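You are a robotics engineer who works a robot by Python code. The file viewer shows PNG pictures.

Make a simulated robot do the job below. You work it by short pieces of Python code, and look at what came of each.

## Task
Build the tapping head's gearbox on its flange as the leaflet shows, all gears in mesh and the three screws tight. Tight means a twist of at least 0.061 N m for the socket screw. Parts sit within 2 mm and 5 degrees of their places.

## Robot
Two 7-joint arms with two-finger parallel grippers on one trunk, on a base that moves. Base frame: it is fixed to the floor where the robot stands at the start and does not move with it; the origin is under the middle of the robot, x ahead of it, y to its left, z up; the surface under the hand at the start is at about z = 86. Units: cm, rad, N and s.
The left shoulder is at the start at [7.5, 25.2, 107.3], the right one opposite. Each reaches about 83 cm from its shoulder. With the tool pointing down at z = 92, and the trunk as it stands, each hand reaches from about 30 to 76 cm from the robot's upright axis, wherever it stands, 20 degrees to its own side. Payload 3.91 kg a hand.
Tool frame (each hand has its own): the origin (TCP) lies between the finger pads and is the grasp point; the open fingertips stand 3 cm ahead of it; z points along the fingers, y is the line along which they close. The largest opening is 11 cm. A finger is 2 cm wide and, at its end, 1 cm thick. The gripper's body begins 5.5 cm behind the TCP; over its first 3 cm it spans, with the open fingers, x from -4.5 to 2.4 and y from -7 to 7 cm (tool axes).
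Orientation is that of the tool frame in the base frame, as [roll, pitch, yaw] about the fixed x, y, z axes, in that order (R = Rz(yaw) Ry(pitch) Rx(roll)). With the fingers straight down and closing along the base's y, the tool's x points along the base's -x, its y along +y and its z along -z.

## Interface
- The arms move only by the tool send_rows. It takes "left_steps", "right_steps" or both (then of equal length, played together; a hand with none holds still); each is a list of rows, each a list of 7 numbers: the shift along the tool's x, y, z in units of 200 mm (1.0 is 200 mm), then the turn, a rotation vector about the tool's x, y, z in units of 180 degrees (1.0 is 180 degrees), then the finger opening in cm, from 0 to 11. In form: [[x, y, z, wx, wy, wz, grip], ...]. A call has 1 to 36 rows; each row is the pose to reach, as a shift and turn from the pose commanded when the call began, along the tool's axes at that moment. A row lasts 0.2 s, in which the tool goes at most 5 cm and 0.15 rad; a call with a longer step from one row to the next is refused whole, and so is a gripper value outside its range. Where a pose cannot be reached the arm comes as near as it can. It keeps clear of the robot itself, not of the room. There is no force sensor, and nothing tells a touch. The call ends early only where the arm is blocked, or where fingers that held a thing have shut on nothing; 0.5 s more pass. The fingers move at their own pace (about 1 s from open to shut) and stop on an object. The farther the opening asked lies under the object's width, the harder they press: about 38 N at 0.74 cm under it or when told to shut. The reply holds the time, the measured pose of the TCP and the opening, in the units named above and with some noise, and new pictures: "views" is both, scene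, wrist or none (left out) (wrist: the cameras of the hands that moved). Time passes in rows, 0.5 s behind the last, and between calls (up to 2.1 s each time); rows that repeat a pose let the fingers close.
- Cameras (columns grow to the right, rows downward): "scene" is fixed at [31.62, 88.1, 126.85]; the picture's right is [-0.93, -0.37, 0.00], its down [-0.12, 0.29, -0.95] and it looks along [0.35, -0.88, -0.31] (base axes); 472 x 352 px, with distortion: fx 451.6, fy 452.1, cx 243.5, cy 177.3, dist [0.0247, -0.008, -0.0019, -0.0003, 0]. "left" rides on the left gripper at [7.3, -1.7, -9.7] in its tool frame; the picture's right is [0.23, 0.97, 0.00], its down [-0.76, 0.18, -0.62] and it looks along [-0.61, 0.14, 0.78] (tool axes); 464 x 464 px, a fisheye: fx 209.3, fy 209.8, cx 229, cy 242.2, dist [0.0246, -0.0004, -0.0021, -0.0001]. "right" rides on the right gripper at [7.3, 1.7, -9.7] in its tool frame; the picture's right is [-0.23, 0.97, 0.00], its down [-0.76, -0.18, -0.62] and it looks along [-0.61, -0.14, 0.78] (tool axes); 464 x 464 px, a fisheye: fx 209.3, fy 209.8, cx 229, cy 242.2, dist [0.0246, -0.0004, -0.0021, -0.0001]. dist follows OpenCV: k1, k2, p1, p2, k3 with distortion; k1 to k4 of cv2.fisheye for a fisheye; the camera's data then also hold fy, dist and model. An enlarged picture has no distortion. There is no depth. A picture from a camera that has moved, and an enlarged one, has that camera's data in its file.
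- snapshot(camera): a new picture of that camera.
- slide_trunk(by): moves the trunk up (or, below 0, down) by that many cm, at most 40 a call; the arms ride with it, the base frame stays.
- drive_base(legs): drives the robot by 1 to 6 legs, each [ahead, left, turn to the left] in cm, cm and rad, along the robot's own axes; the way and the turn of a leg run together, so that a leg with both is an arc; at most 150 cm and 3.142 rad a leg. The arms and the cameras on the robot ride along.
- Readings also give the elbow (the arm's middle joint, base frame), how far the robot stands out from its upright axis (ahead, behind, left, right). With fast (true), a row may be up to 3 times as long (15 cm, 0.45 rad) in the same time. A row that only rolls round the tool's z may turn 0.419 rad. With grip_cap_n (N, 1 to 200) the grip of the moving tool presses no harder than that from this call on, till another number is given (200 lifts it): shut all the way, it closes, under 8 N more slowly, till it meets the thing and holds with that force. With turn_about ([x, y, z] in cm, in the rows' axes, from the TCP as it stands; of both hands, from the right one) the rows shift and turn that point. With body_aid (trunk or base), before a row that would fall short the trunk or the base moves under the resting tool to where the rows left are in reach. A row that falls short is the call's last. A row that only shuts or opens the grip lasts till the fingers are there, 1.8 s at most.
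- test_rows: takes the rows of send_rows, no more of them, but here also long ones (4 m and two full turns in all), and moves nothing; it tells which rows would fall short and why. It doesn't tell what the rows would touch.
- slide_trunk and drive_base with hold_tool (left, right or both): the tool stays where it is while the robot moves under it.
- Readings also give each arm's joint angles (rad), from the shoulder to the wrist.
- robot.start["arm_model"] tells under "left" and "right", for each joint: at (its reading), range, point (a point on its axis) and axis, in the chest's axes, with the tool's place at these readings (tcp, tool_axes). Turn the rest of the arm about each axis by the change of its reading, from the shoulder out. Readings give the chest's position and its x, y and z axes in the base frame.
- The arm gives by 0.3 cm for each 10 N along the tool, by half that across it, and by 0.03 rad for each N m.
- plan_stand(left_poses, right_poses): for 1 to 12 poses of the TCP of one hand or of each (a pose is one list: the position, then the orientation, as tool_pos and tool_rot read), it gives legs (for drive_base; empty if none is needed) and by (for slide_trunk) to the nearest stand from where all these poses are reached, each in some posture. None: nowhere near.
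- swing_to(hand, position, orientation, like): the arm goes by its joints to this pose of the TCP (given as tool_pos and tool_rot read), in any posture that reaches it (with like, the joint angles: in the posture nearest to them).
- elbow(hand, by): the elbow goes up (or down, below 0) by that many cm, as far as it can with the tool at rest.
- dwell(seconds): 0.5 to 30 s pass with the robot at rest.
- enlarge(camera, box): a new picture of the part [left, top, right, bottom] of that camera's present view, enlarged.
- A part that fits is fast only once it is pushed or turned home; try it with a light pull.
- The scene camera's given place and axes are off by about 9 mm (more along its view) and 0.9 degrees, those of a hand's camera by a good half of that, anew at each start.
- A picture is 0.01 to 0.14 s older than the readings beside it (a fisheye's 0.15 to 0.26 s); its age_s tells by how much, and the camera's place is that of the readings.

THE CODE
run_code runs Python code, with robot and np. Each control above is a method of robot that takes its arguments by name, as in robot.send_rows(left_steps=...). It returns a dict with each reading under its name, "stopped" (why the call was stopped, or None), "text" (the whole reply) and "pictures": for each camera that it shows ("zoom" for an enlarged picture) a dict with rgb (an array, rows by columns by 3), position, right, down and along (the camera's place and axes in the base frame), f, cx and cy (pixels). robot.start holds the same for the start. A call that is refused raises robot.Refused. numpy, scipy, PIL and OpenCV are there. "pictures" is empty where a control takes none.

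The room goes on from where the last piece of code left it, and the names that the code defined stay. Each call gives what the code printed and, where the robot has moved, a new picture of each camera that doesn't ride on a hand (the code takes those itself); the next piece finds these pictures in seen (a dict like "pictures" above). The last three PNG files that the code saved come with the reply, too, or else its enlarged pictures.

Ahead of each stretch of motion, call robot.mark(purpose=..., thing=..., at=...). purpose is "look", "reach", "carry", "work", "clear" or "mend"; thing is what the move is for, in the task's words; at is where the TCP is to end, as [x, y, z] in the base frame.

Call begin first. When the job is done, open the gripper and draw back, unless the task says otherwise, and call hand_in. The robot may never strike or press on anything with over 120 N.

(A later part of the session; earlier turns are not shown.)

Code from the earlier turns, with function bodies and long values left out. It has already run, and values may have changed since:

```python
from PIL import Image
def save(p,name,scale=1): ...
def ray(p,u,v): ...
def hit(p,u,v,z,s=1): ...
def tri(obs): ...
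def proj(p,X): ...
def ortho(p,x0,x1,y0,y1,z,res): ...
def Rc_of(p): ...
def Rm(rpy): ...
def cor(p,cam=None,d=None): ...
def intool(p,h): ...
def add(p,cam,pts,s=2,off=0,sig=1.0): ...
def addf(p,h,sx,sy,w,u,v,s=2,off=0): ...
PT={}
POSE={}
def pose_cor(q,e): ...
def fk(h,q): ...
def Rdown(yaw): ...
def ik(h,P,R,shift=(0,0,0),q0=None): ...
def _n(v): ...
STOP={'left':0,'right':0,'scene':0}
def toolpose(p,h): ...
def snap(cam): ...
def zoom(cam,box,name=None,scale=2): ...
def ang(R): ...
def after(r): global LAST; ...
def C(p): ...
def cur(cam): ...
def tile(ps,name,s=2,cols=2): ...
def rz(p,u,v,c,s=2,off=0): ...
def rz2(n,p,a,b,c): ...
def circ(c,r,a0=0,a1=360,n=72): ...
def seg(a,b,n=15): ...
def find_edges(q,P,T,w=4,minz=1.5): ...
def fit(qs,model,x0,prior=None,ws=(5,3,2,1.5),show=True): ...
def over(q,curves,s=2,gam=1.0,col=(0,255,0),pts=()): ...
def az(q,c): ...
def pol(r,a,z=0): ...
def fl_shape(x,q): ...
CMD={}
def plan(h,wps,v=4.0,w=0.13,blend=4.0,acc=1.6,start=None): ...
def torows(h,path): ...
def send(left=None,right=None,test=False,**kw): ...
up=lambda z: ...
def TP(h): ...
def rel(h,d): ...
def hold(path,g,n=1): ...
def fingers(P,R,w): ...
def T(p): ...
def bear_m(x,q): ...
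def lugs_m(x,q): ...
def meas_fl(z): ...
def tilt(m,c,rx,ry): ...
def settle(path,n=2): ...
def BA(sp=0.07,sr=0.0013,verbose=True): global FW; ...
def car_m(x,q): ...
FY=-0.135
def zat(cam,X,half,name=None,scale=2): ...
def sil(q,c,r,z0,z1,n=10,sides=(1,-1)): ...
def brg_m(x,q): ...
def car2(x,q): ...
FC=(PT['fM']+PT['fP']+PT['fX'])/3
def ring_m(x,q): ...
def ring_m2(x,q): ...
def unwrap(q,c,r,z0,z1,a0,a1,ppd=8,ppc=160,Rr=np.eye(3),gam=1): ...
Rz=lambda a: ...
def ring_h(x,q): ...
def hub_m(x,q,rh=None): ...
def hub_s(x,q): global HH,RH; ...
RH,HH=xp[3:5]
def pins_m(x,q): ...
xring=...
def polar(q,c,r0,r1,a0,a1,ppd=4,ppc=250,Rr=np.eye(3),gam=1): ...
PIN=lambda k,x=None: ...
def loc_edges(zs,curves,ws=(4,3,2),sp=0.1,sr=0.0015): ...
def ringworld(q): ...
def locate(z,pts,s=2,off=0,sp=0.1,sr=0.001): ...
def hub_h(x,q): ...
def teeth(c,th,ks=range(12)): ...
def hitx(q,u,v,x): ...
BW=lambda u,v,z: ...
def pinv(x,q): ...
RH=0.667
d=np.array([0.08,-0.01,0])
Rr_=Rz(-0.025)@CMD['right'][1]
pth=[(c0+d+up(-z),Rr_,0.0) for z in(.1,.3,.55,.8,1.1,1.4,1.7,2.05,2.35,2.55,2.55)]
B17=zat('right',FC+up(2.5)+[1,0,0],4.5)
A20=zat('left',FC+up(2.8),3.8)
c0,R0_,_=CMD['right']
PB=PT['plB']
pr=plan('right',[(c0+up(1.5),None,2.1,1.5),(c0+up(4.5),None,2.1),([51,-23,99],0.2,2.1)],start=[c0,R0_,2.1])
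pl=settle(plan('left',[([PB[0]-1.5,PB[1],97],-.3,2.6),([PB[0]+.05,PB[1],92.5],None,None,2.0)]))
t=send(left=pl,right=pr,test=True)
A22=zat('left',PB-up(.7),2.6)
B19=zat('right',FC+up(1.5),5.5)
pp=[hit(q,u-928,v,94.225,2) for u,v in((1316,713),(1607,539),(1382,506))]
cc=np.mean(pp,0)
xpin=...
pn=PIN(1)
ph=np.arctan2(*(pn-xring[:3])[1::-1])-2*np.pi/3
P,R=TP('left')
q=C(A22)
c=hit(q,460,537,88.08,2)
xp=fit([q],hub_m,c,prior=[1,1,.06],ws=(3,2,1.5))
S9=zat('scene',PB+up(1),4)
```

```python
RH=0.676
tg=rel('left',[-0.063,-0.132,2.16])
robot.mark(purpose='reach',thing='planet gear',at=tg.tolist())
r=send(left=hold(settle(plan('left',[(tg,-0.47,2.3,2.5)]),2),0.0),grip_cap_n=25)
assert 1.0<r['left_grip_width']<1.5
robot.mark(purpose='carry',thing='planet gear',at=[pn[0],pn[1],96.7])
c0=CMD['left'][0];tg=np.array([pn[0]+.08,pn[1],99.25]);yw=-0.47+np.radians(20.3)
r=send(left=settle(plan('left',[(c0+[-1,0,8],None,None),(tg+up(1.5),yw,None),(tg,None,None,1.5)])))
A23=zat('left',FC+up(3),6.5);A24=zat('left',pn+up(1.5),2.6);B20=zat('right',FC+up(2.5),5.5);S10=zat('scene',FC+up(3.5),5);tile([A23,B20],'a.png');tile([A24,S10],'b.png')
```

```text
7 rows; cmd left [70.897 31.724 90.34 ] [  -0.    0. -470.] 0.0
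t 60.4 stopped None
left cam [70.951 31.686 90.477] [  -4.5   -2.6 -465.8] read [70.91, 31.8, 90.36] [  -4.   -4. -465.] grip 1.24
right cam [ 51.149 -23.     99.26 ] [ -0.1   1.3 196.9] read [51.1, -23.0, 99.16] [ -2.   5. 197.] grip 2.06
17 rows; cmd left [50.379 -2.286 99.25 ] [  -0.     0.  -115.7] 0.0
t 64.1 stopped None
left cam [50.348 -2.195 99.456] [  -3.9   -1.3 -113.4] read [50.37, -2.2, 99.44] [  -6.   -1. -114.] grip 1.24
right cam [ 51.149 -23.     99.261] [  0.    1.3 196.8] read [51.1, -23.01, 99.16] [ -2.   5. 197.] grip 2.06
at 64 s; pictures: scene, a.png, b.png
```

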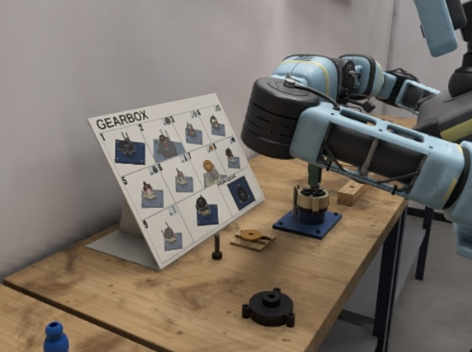

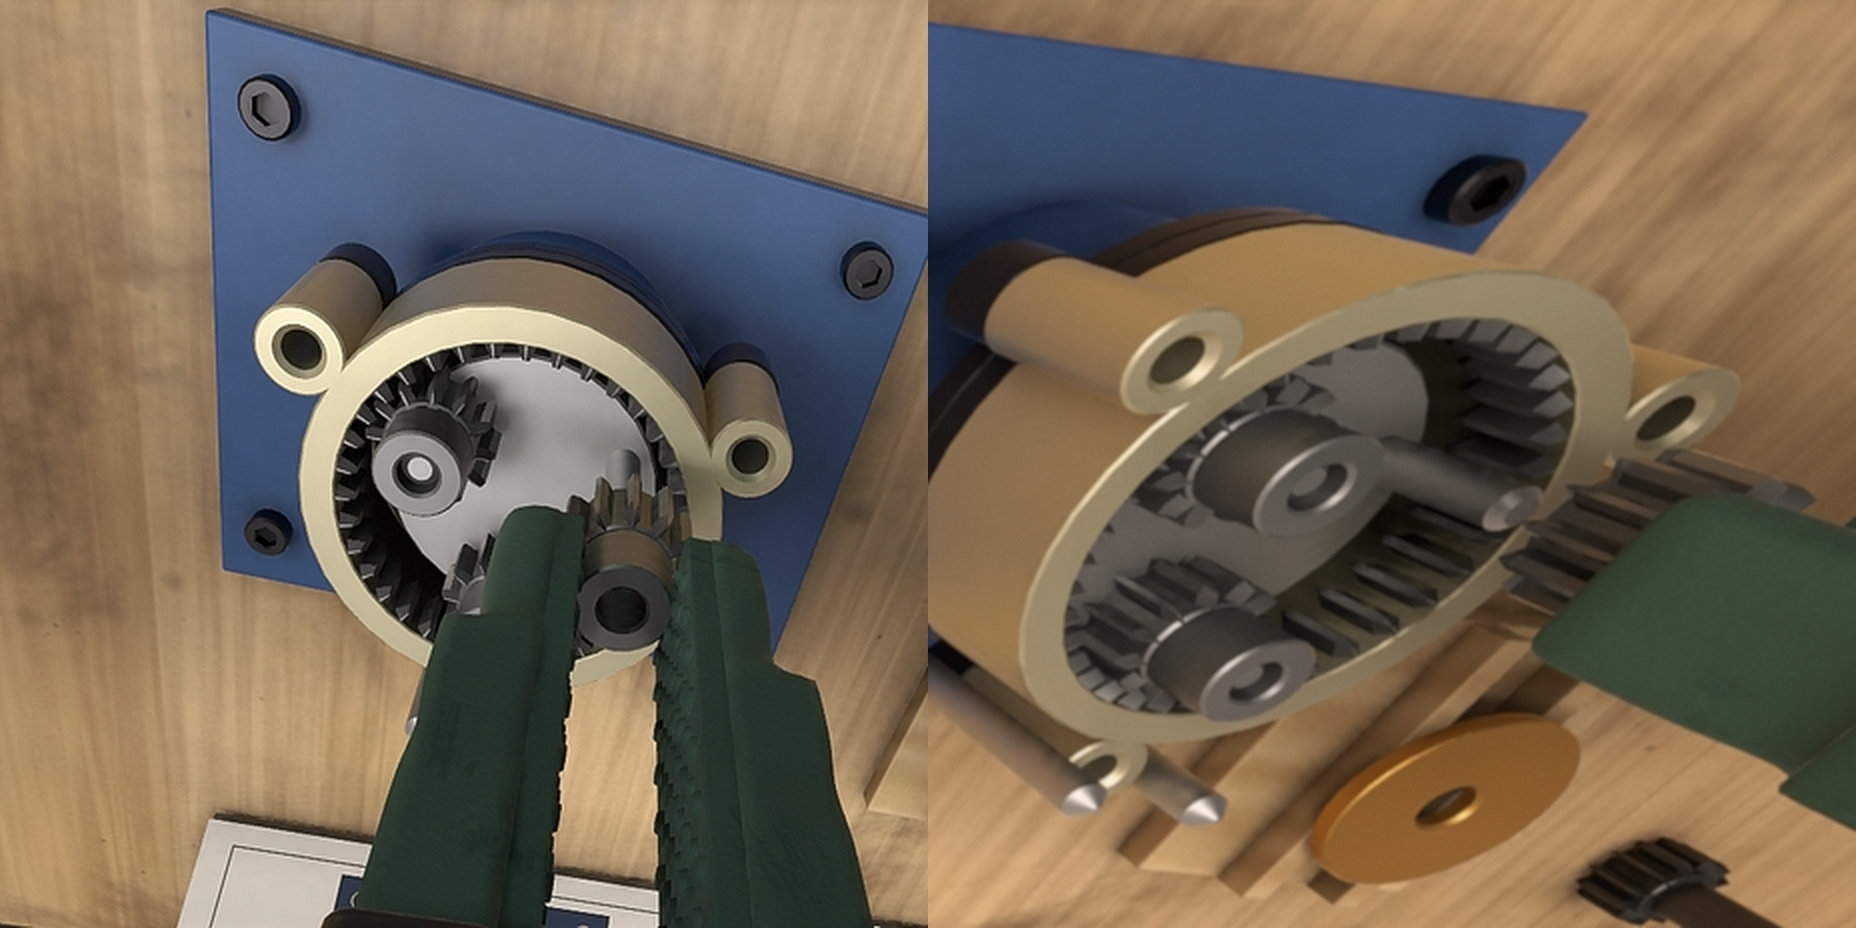

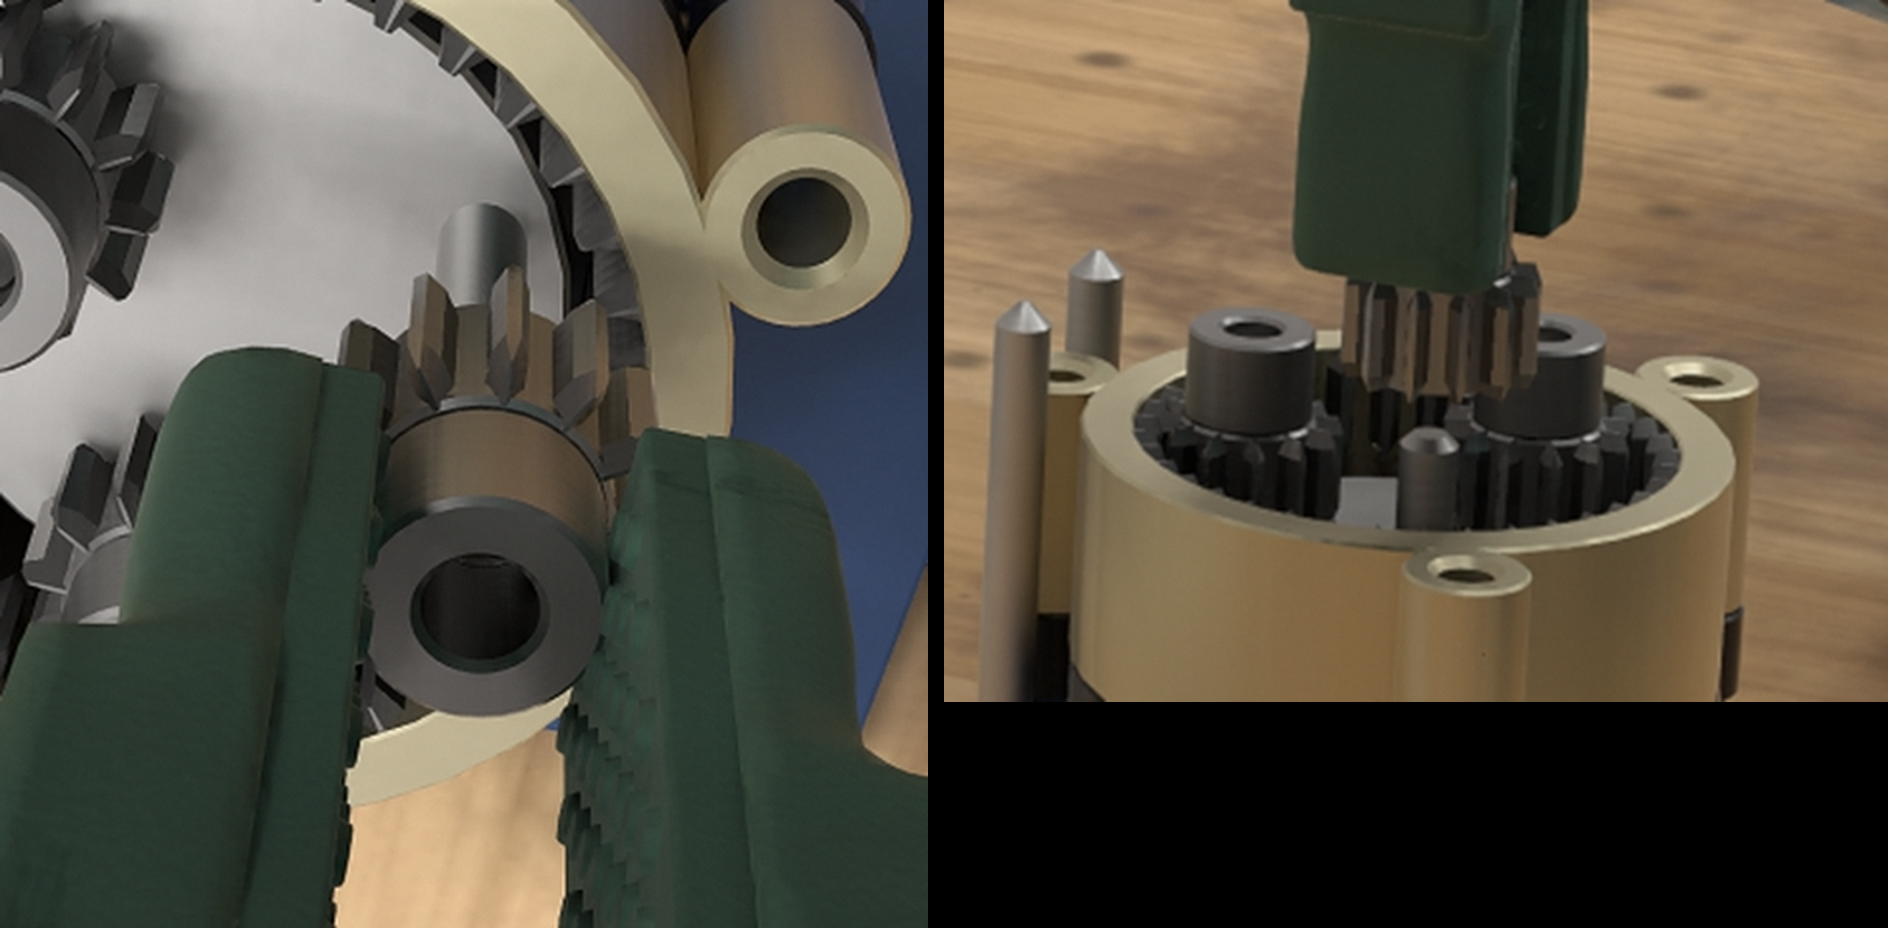

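```python
locate(A23,dict(RM=(298,350),RP=(751,458),bMM=(264,108),bPM=(264,535),bMP=(868,274)));loc_edges([A23],ringworld)
locate(B20,dict(RM=(1182,362),RP=(1674,417),bMP=(1497,189),gM=(1092,808),gP=(1213,818)),off=928);loc_edges([B20],ringworld)
P,R=TP('left');YW=ang(R)[2];print(P,ang(R)*1000)
TK=1
def pinv2(x,q):
    if q['cam']=='left': return pinv(x,q)
    c=x[:3]+pol(1.8,x[3]+TK*2*np.pi/3);return tilt([circ(c,.179,n=16)]+sil(q,c,.29,-.9,-.3),x[:3],x[4],x[5])
xpin=fit([C(A23),C(A24),C(B20),C(S10)],pinv2,list(xpin[:4])+[0,0],prior=[1,1,1,1,.02,.02],ws=(4,3,2));pn=PIN(1)
c=hit(C(A24),480,611,P[2]-2.33,2)
xh=fit([C(A24)],hub_h,list(c)+[0,.365],prior=[1,1,.05,.01,.05],ws=(3,2,1.5));print('in tool',R.T@(xh[:3]-P),'planet top - pin top',xh[:3]-pn)
ph=np.arctan2(*(pn-xring[:3])[1::-1])-2*np.pi/3;print('wanted phase',np.degrees(ph+3*(xring[3]-ph))%30)
th=np.radians(6.4)+YW+.466
tile([over(C(A24),hub_h(xh,C(A24))+pinv(xpin,C(A24))+teeth(xh[:3],th,range(3,9))),over(C(S10),sil(C(S10),xh[:3],1.02,-2,-1)+pinv2(xpin,C(S10))+fingers(P,R,1.24),gam=.6)],'a.png',1)
Image.fromarray(polar(C(A24),xh[:3]-up(HH),.6,1.25,40,280,ppd=6,gam=.7)).save('b.png')
```

```text
locate [-0.049  0.003 -0.085] [-0.348  0.182  0.127] res [ 0.7  0.3  0.2 -0.1 -0.3 -0.2 -0.2  0.2 -0.7 -0.3]
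fit [-0.031  0.014 -0.1   -0.001  0.002  0.001] n 181 med px 0.24
locate [-0.069 -0.025 -0.163] [-1.96  -0.783 -0.444] res [ 0.8 -0.5  1.3  0.6 -3.1  0.   0.2 -0.4  0.2  0.1]
fit [-0.042 -0.032 -0.079 -0.004  0.003  0.   ] n 199 med px 0.34
[50.301 -2.182 99.344] [  -5.158    0.401 -111.91 ]
fit [50.93  -3.966 94.205 -0.156 -0.    -0.001] n 150 med px 0.30
fit [50.212 -2.187 97.051  0.002  0.366] n 96 med px 0.17
in tool [ 0.089 -0.004  2.293] planet top - pin top [-0.071  0.099  2.846]
wanted phase 26.13793682745204
at 64 s; pictures: a.png, b.png
```

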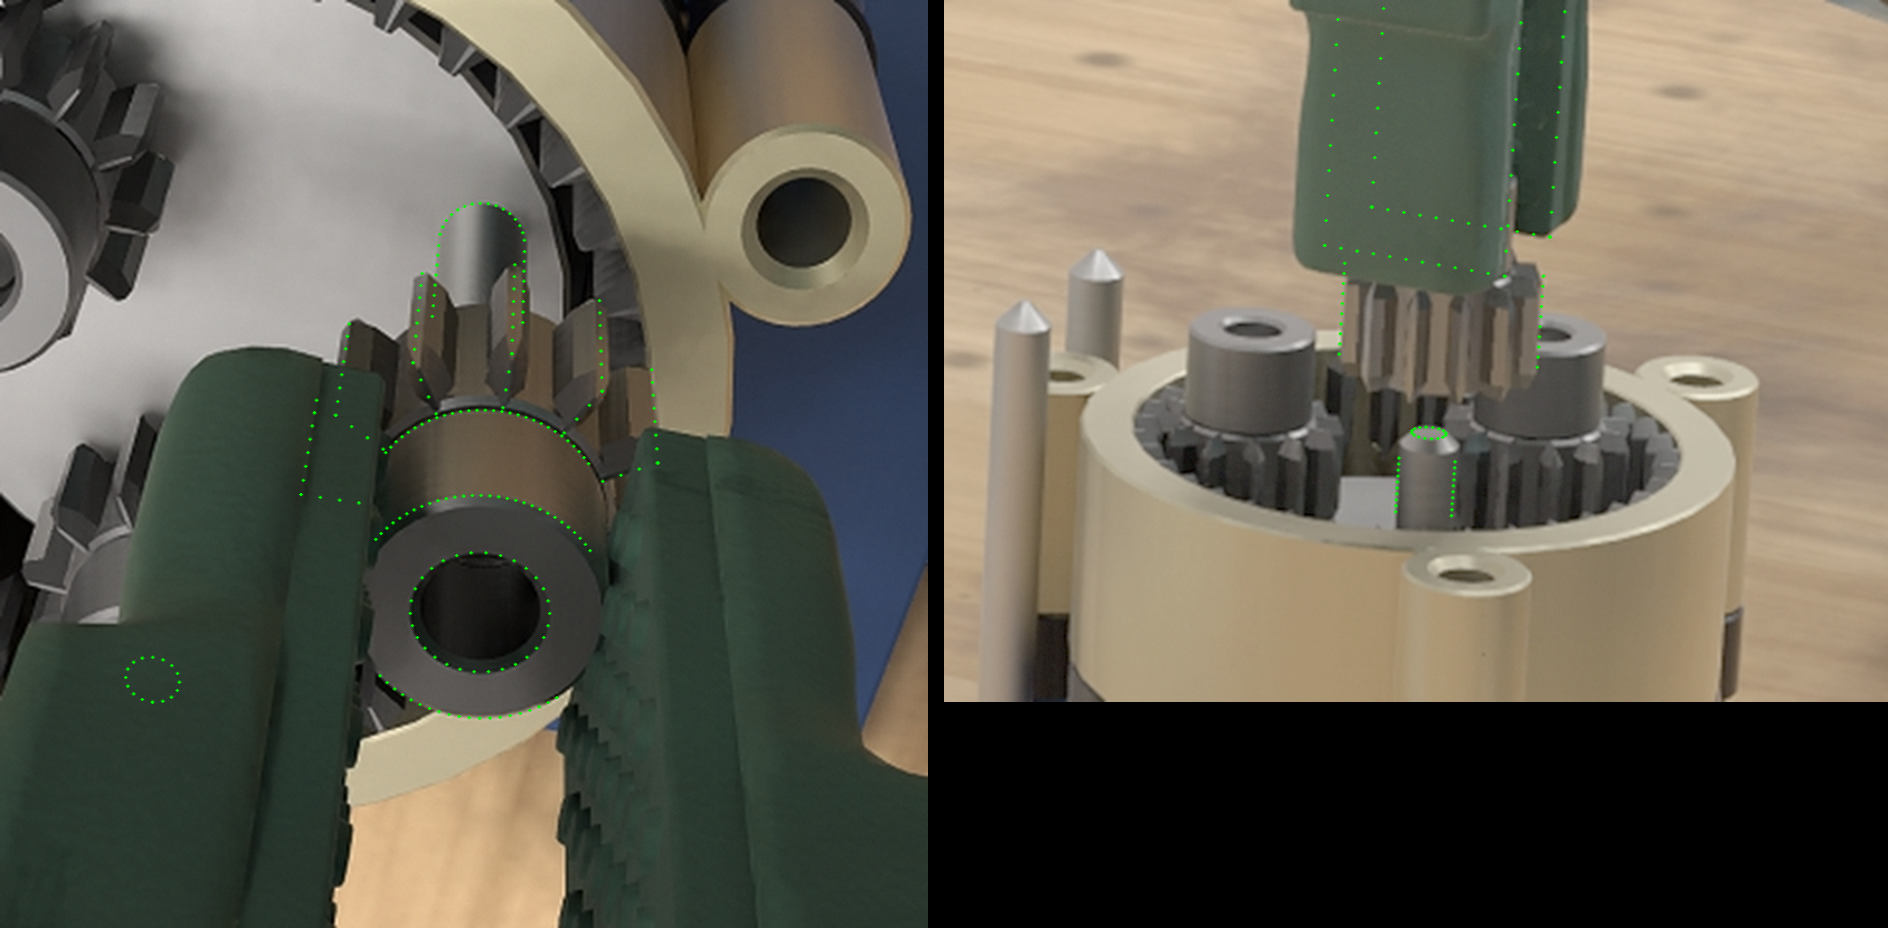

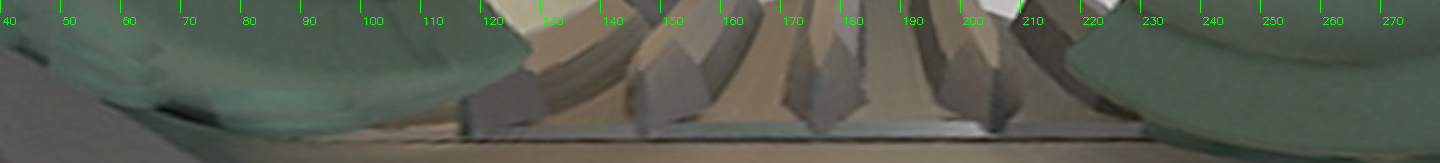

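```python
c0=CMD['left'][0].copy();d=np.array([0.07,-0.095,0]);Rr_=CMD['left'][1]
pth=[(c0+d+up(-z),Rr_,0.0) for z in(.1,.3,.55,.8,1.1,1.4,1.7,2.05,2.4,2.62,2.62)]
r=send(left=pth)
A23=zat('left',FC+up(2.5),4.5);S10=zat('scene',FC+up(3.5),5);tile([over(C(A23),[],gam=.8),over(C(S10),[],gam=.7)],'a.png',1)
```

```text
11 rows; cmd left [50.449 -2.381 96.63 ] [  -0.     0.  -115.7] 0.0
t 66.4 stopped None
left cam [50.378 -2.262 96.646] [  -5.    -1.4 -113. ] read [50.34, -2.42, 96.59] [  -6.   -1. -114.] grip 1.19
right cam [ 51.101 -22.998  99.292] [  0.1   1.1 196.9] read [51.05, -23.01, 99.19] [ -2.   5. 197.] grip 2.06
at 66 s; pictures: scene, a.png
```

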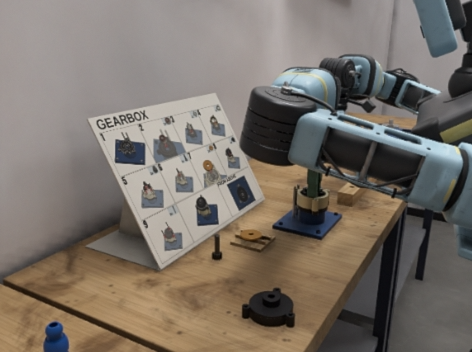

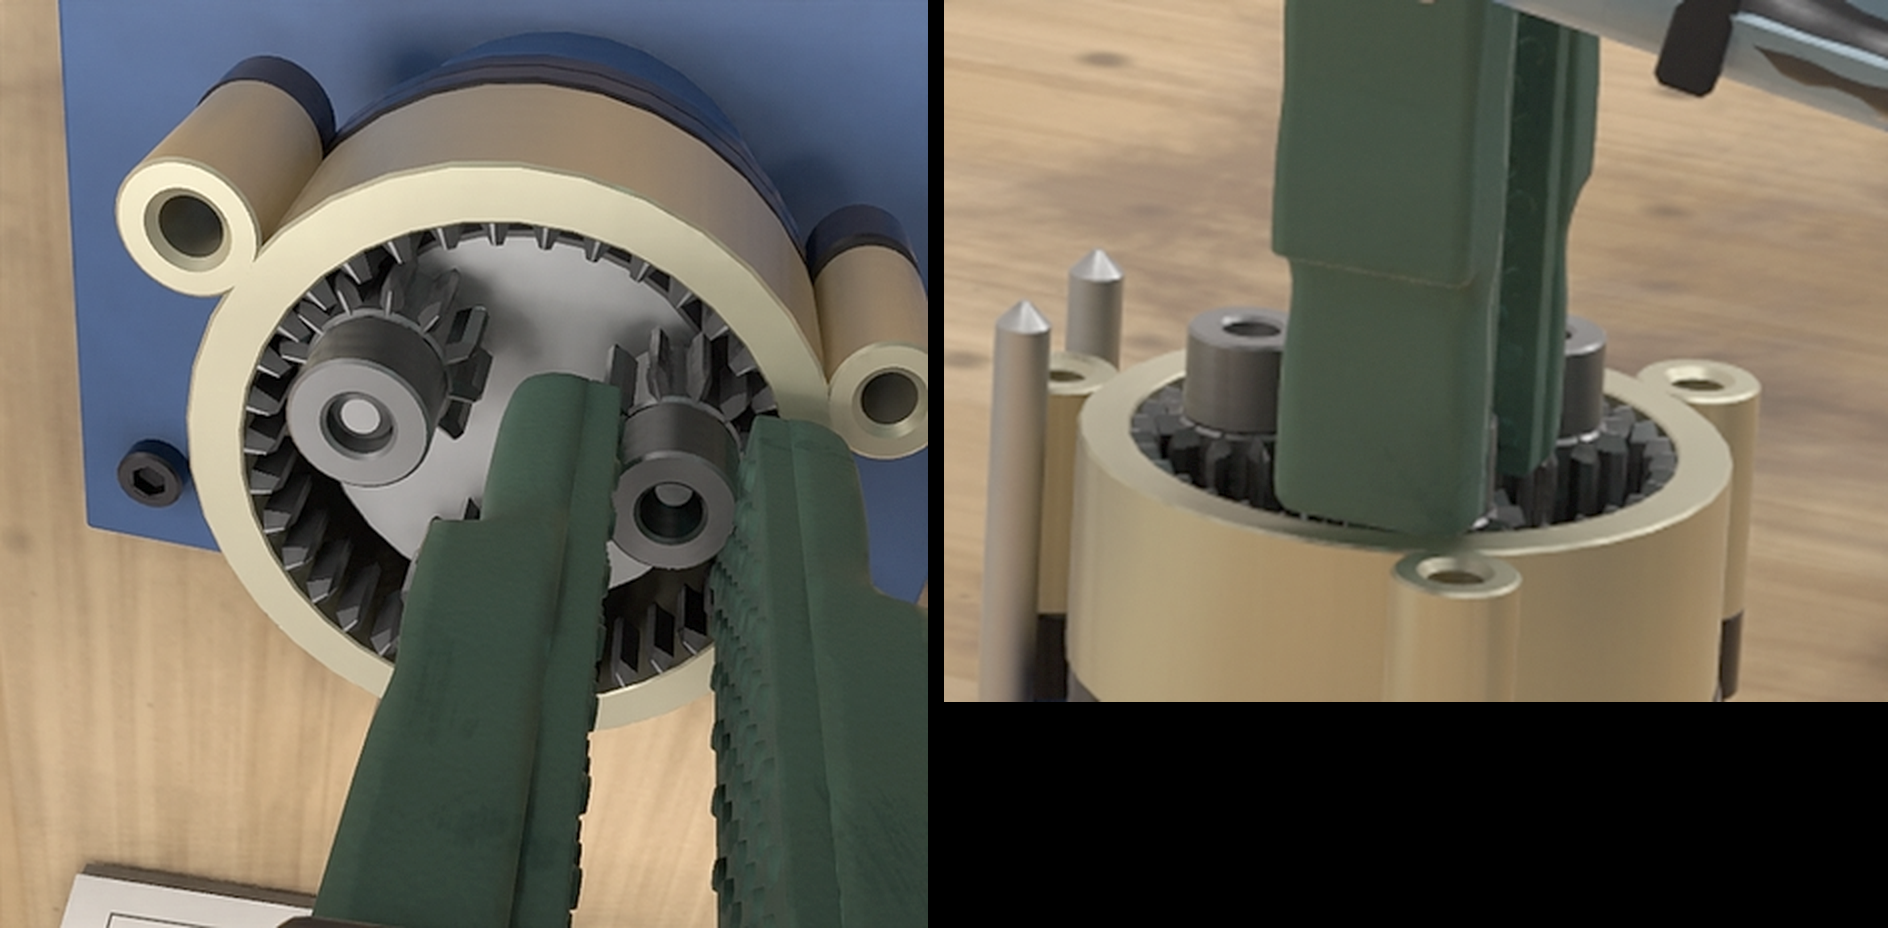

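```python
c0,R0_,_=CMD['left']
robot.mark(purpose='clear',thing='planet gear',at=(c0+up(4)).tolist())
r=send(left=[(c0,R0_,1.8)])
SU=PT['sun'];robot.mark(purpose='reach',thing='sun gear',at=[SU[0],SU[1],91.7])
r=send(left=settle(plan('left',[(c0+up(1.5),None,1.8,1.5),(c0+up(4),None,1.8),([SU[0]-1,SU[1],98],FY,2.4),([SU[0]+.05,SU[1],94.8],None,None,2.0)])))
A25=zat('left',SU-up(2.5),3.2);B21=zat('right',FC+up(1.5),5.5);S11=zat('scene',SU-up(1),6);tile([over(C(A25),[],gam=.7),over(C(B21),[],gam=.8)],'a.png',1);save(S11,'b.png',2)
```

```text
1 rows; cmd left [50.449 -2.381 96.63 ] [  -0.     0.  -115.7] 1.8
t 67.0 stopped None
left cam [50.389 -2.231 96.627] [  -5.2   -1.5 -112.5] read [50.35, -2.39, 96.57] [  -6.   -1. -114.] grip 1.78
right cam [ 51.109 -22.98   99.281] [ -0.    1.3 196.9] read [51.06, -22.99, 99.19] [ -2.   5. 197.] grip 2.06
14 rows; cmd left [63.844 19.141 94.8  ] [  -0.    0. -135.] 2.4
t 70.0 stopped None
left cam [63.844 19.095 94.835] [  -1.7    1.8 -133.8] read [63.74, 19.06, 94.94] [  -2.    2. -133.] grip 2.37
right cam [ 51.111 -22.99   99.292] [  0.    1.1 196.8] read [51.06, -23.0, 99.19] [ -2.   5. 197.] grip 2.06
at 70 s; pictures: scene, a.png, b.png
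```

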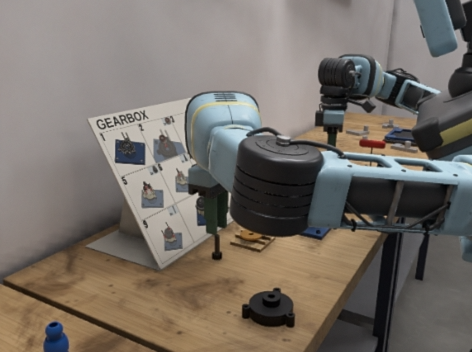

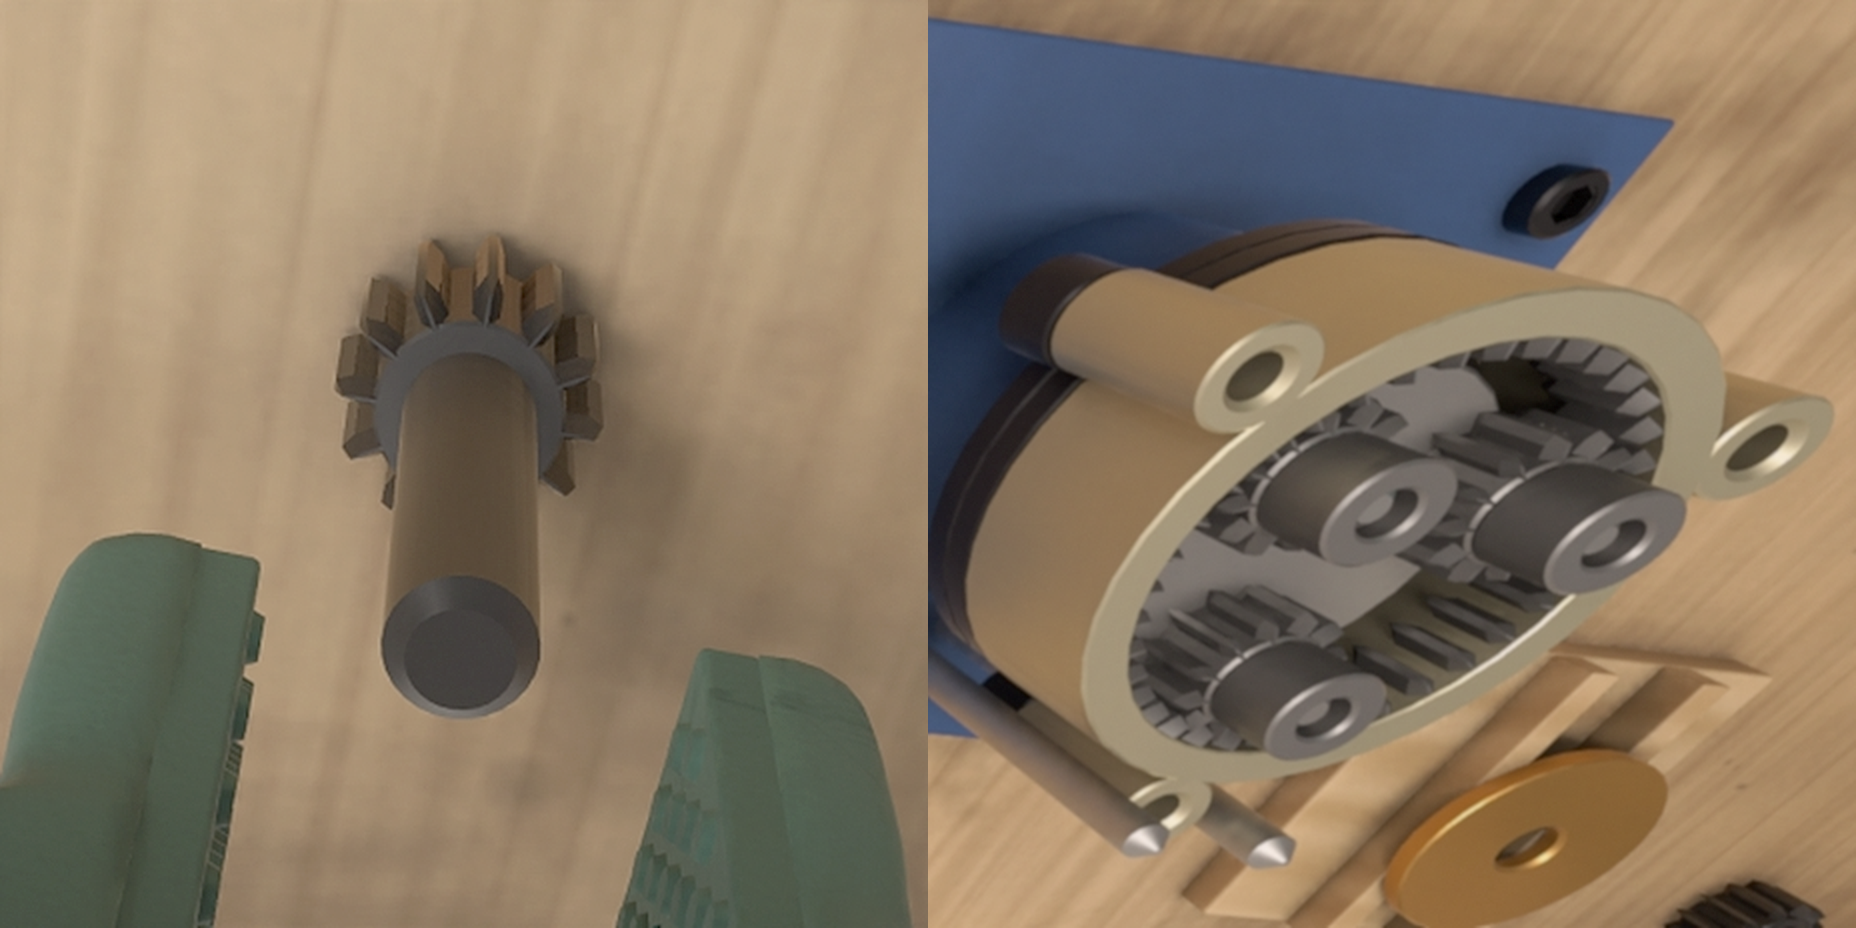

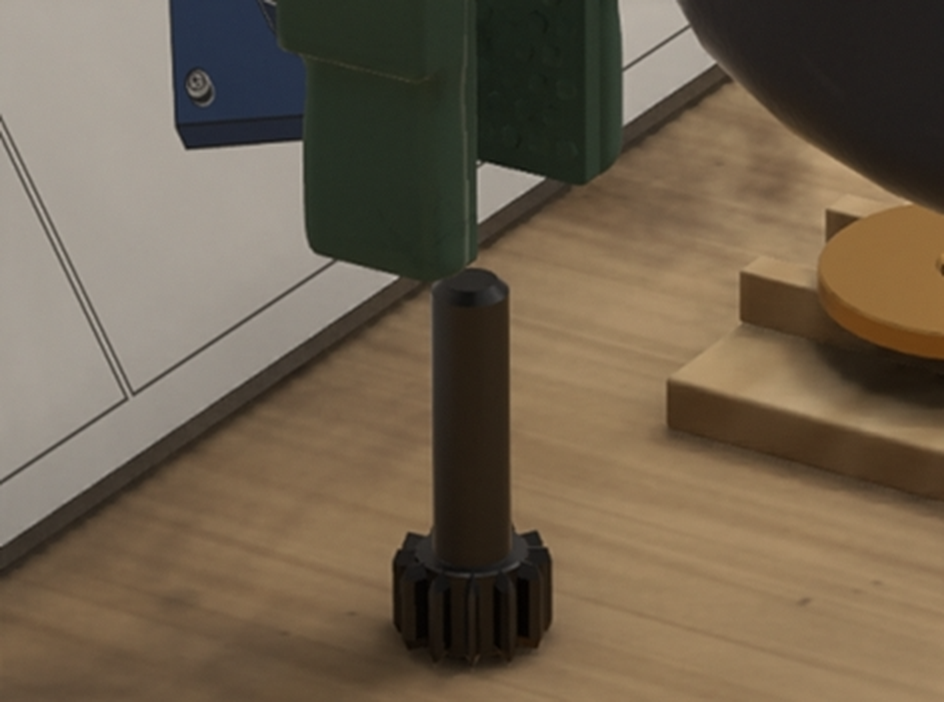

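```python
POSE[('right',STOP['right'])]=POSE[('right',B20['stop'])].copy()
def fixedworld(q):
    m=[]
    for n in('bMM','bMP','bPP','bPM'): b=az(q,PT[n]);m.append(circ(PT[n]-up(.02),.46,b-85,b+85,14))
    for n in('gM','gP'): m+=sil(q,PT[n],.3,-1,-.35,8)
    return m
locate(B21,dict(bMP=(1576,202),gM=(1151,850),gP=(1280,860),wash=(1527,851)),off=928,sr=.002)
q=C(B21);lp=[hit(q,u-928,v,93.504,2) for u,v in((1763,447),(1260,377))];print('ring yaw',np.arctan2(*(lp[0]-lp[1])[1::-1])-np.pi/2)
q0=C(B19);lp=[hit(q0,u-928,v,93.504,2) for u,v in((1769,440),(1249,379))];print('ring yaw before',np.arctan2(*(lp[0]-lp[1])[1::-1])-np.pi/2)
pp=[hit(q,u-928,v,94.43,2) for u,v in((1326,715),(1617,541),(1389,510))];cc=np.mean(pp,0);ph=np.mean([(np.arctan2(*(p-cc)[1::-1])-k*2*np.pi/3+np.pi)%(2*np.pi)-np.pi for k,p in enumerate(pp)]);print(cc,ph,[np.linalg.norm(p-cc) for p in pp])
locate(A25,dict(sun=(461,659)));P,R=TP('left');print(P,ang(R),R.T@(PT['sun']-P))
def sun_m(x,q):
    c=x[:3];a=az(q,c);m=sil(q,c,x[5],-3.5,-.4,20)+[circ(c-up(x[6]),x[5],a+110,a+250,20)]
    if q['cam']!='scene': m+=[circ(c,x[7],n=30),circ(c-up(x[8]),x[5],n=40)]
    return tilt(m,c,x[3],x[4])
xsn=fit([C(A25),C(S11)],sun_m,list(PT['sun'])+[0,0,.485,3.75,.33,.15],prior=[1,1,.02,.003,.003,1,1,1,1],ws=(4,3,2))
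print('sun top in tool',R.T@(xsn[:3]-P))
tile([over(C(A25),sun_m(xsn,C(A25)),gam=.7),over(C(S11),sun_m(xsn,C(S11))+fingers(P,R,2.37),gam=.7)],'a.png',1)
Image.fromarray(polar(C(A25),xsn[:3]-up(xsn[6]),.6,1.25,40,320,ppd=6,gam=.7)).save('b.png')
```

```text
locate [ 0.005  0.017 -0.154] [-4.158 -0.667  2.87 ] res [-1.   0.   0.8 -0.3 -0.1  0.8  0.4 -1.1]
ring yaw -0.15109971209288475
ring yaw before -0.13562282003944115
[50.875 -4.079 94.43 ] -0.1516242399881406 [np.float64(1.7887341959364564), np.float64(1.7865869438235806), np.float64(1.7964652646727477)]
locate [0.026 0.013 0.014] [ 0.017 -0.044  0.008] res [0. 0.]
[63.871 19.107 94.85 ] [-0.002  0.002 -0.134] [0.075 0.03  4.001]
fit [63.804 19.135 90.842 -0.002  0.005  0.502  3.772  0.351  0.153] n 194 med px 0.17
sun top in tool [0.064 0.026 4.008]
at 70 s; pictures: a.png, b.png
```

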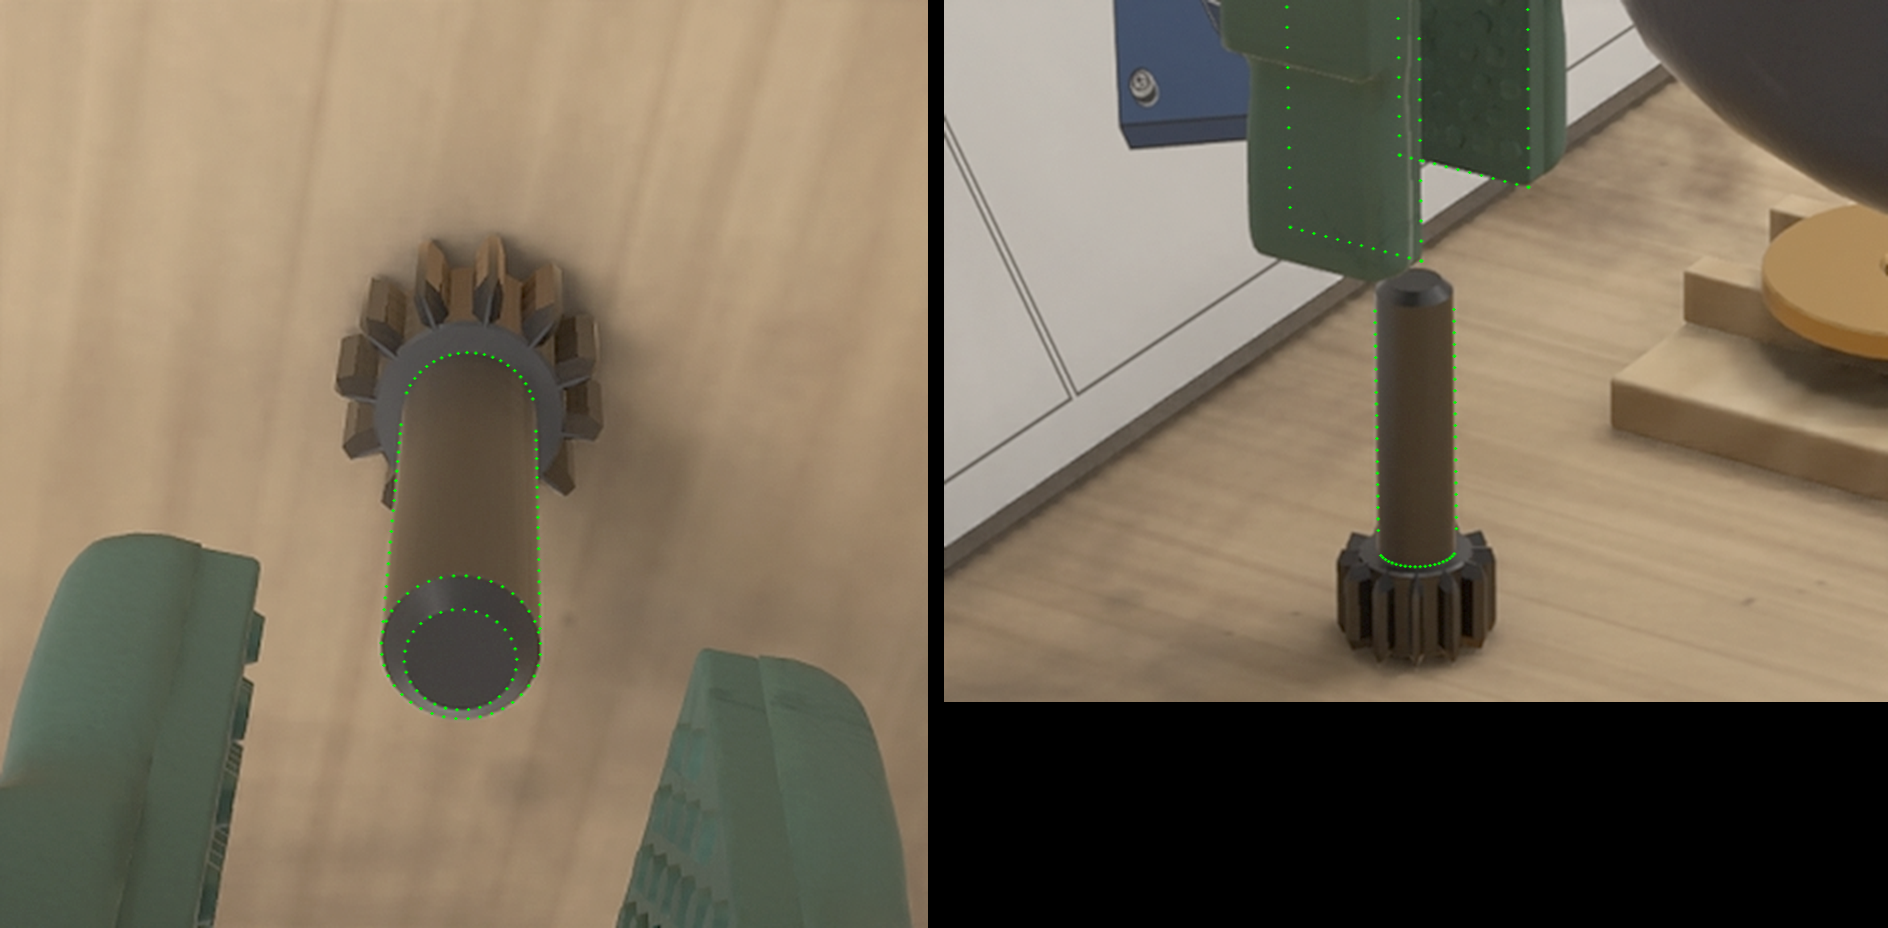

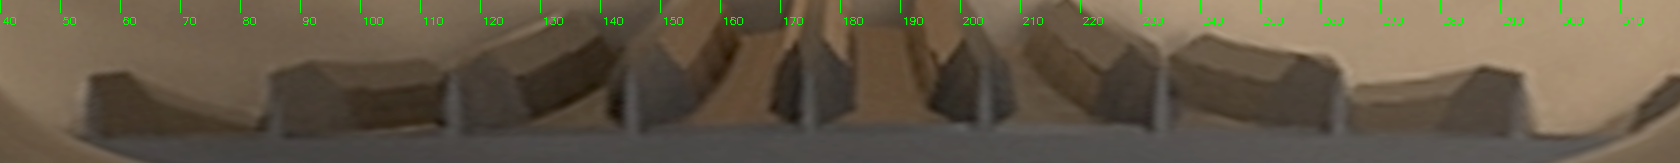

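```python
tg=rel('left',[0.064,0.026,3.24])
robot.mark(purpose='reach',thing='sun gear',at=tg.tolist())
r=send(left=hold(settle(plan('left',[(tg,None,2.0,1.8)]),1),0.0),grip_cap_n=25)
assert 0.7<r['left_grip_width']<1.15
robot.mark(purpose='carry',thing='sun gear',at=[50.9,-4.03,98])
c0=CMD['left'][0];tg=np.array([50.98,-4.08,100.8]);yw=FY+np.radians(11.5)
r=send(left=settle(plan('left',[(c0+[-.7,0,8],None,None),(tg+up(1.5),yw,None),(tg,None,None,1.5)])))
A26=zat('left',FC+up(3),6.5);A27=zat('left',FC+up(4.5),3.4);B22=zat('right',FC+up(2.5),5.5);S12=zat('scene',FC+up(4),5);tile([A26,B22],'a.png');tile([over(C(A27),[],gam=.7),over(C(S12),[],gam=.7)],'b.png',1)
```

```text
5 rows; cmd left [63.784 19.175 91.56 ] [  -0.    0. -135.] 0.0
t 71.8 stopped None
left cam [63.759 19.199 91.629] [  -2.     1.4 -134.1] read [63.9, 19.22, 91.73] [  -3.    0. -133.] grip 0.86
right cam [ 51.109 -22.99   99.281] [ -0.    1.3 196.8] read [51.06, -23.0, 99.19] [ -2.   5. 197.] grip 2.06
14 rows; cmd left [ 50.98  -4.08 100.8 ] [-0.   0.  65.7] 0.0
t 74.7 stopped None
left cam [ 50.995  -4.256 100.998] [-3.1  3.5 62.7] read [51.11, -4.19, 100.9] [-3.  4. 63.] grip 0.85
right cam [ 51.11  -22.989  99.281] [  0.1   1.2 196.9] read [51.06, -23.0, 99.19] [ -2.   5. 197.] grip 2.06
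at 75 s; pictures: scene, a.png, b.png
```

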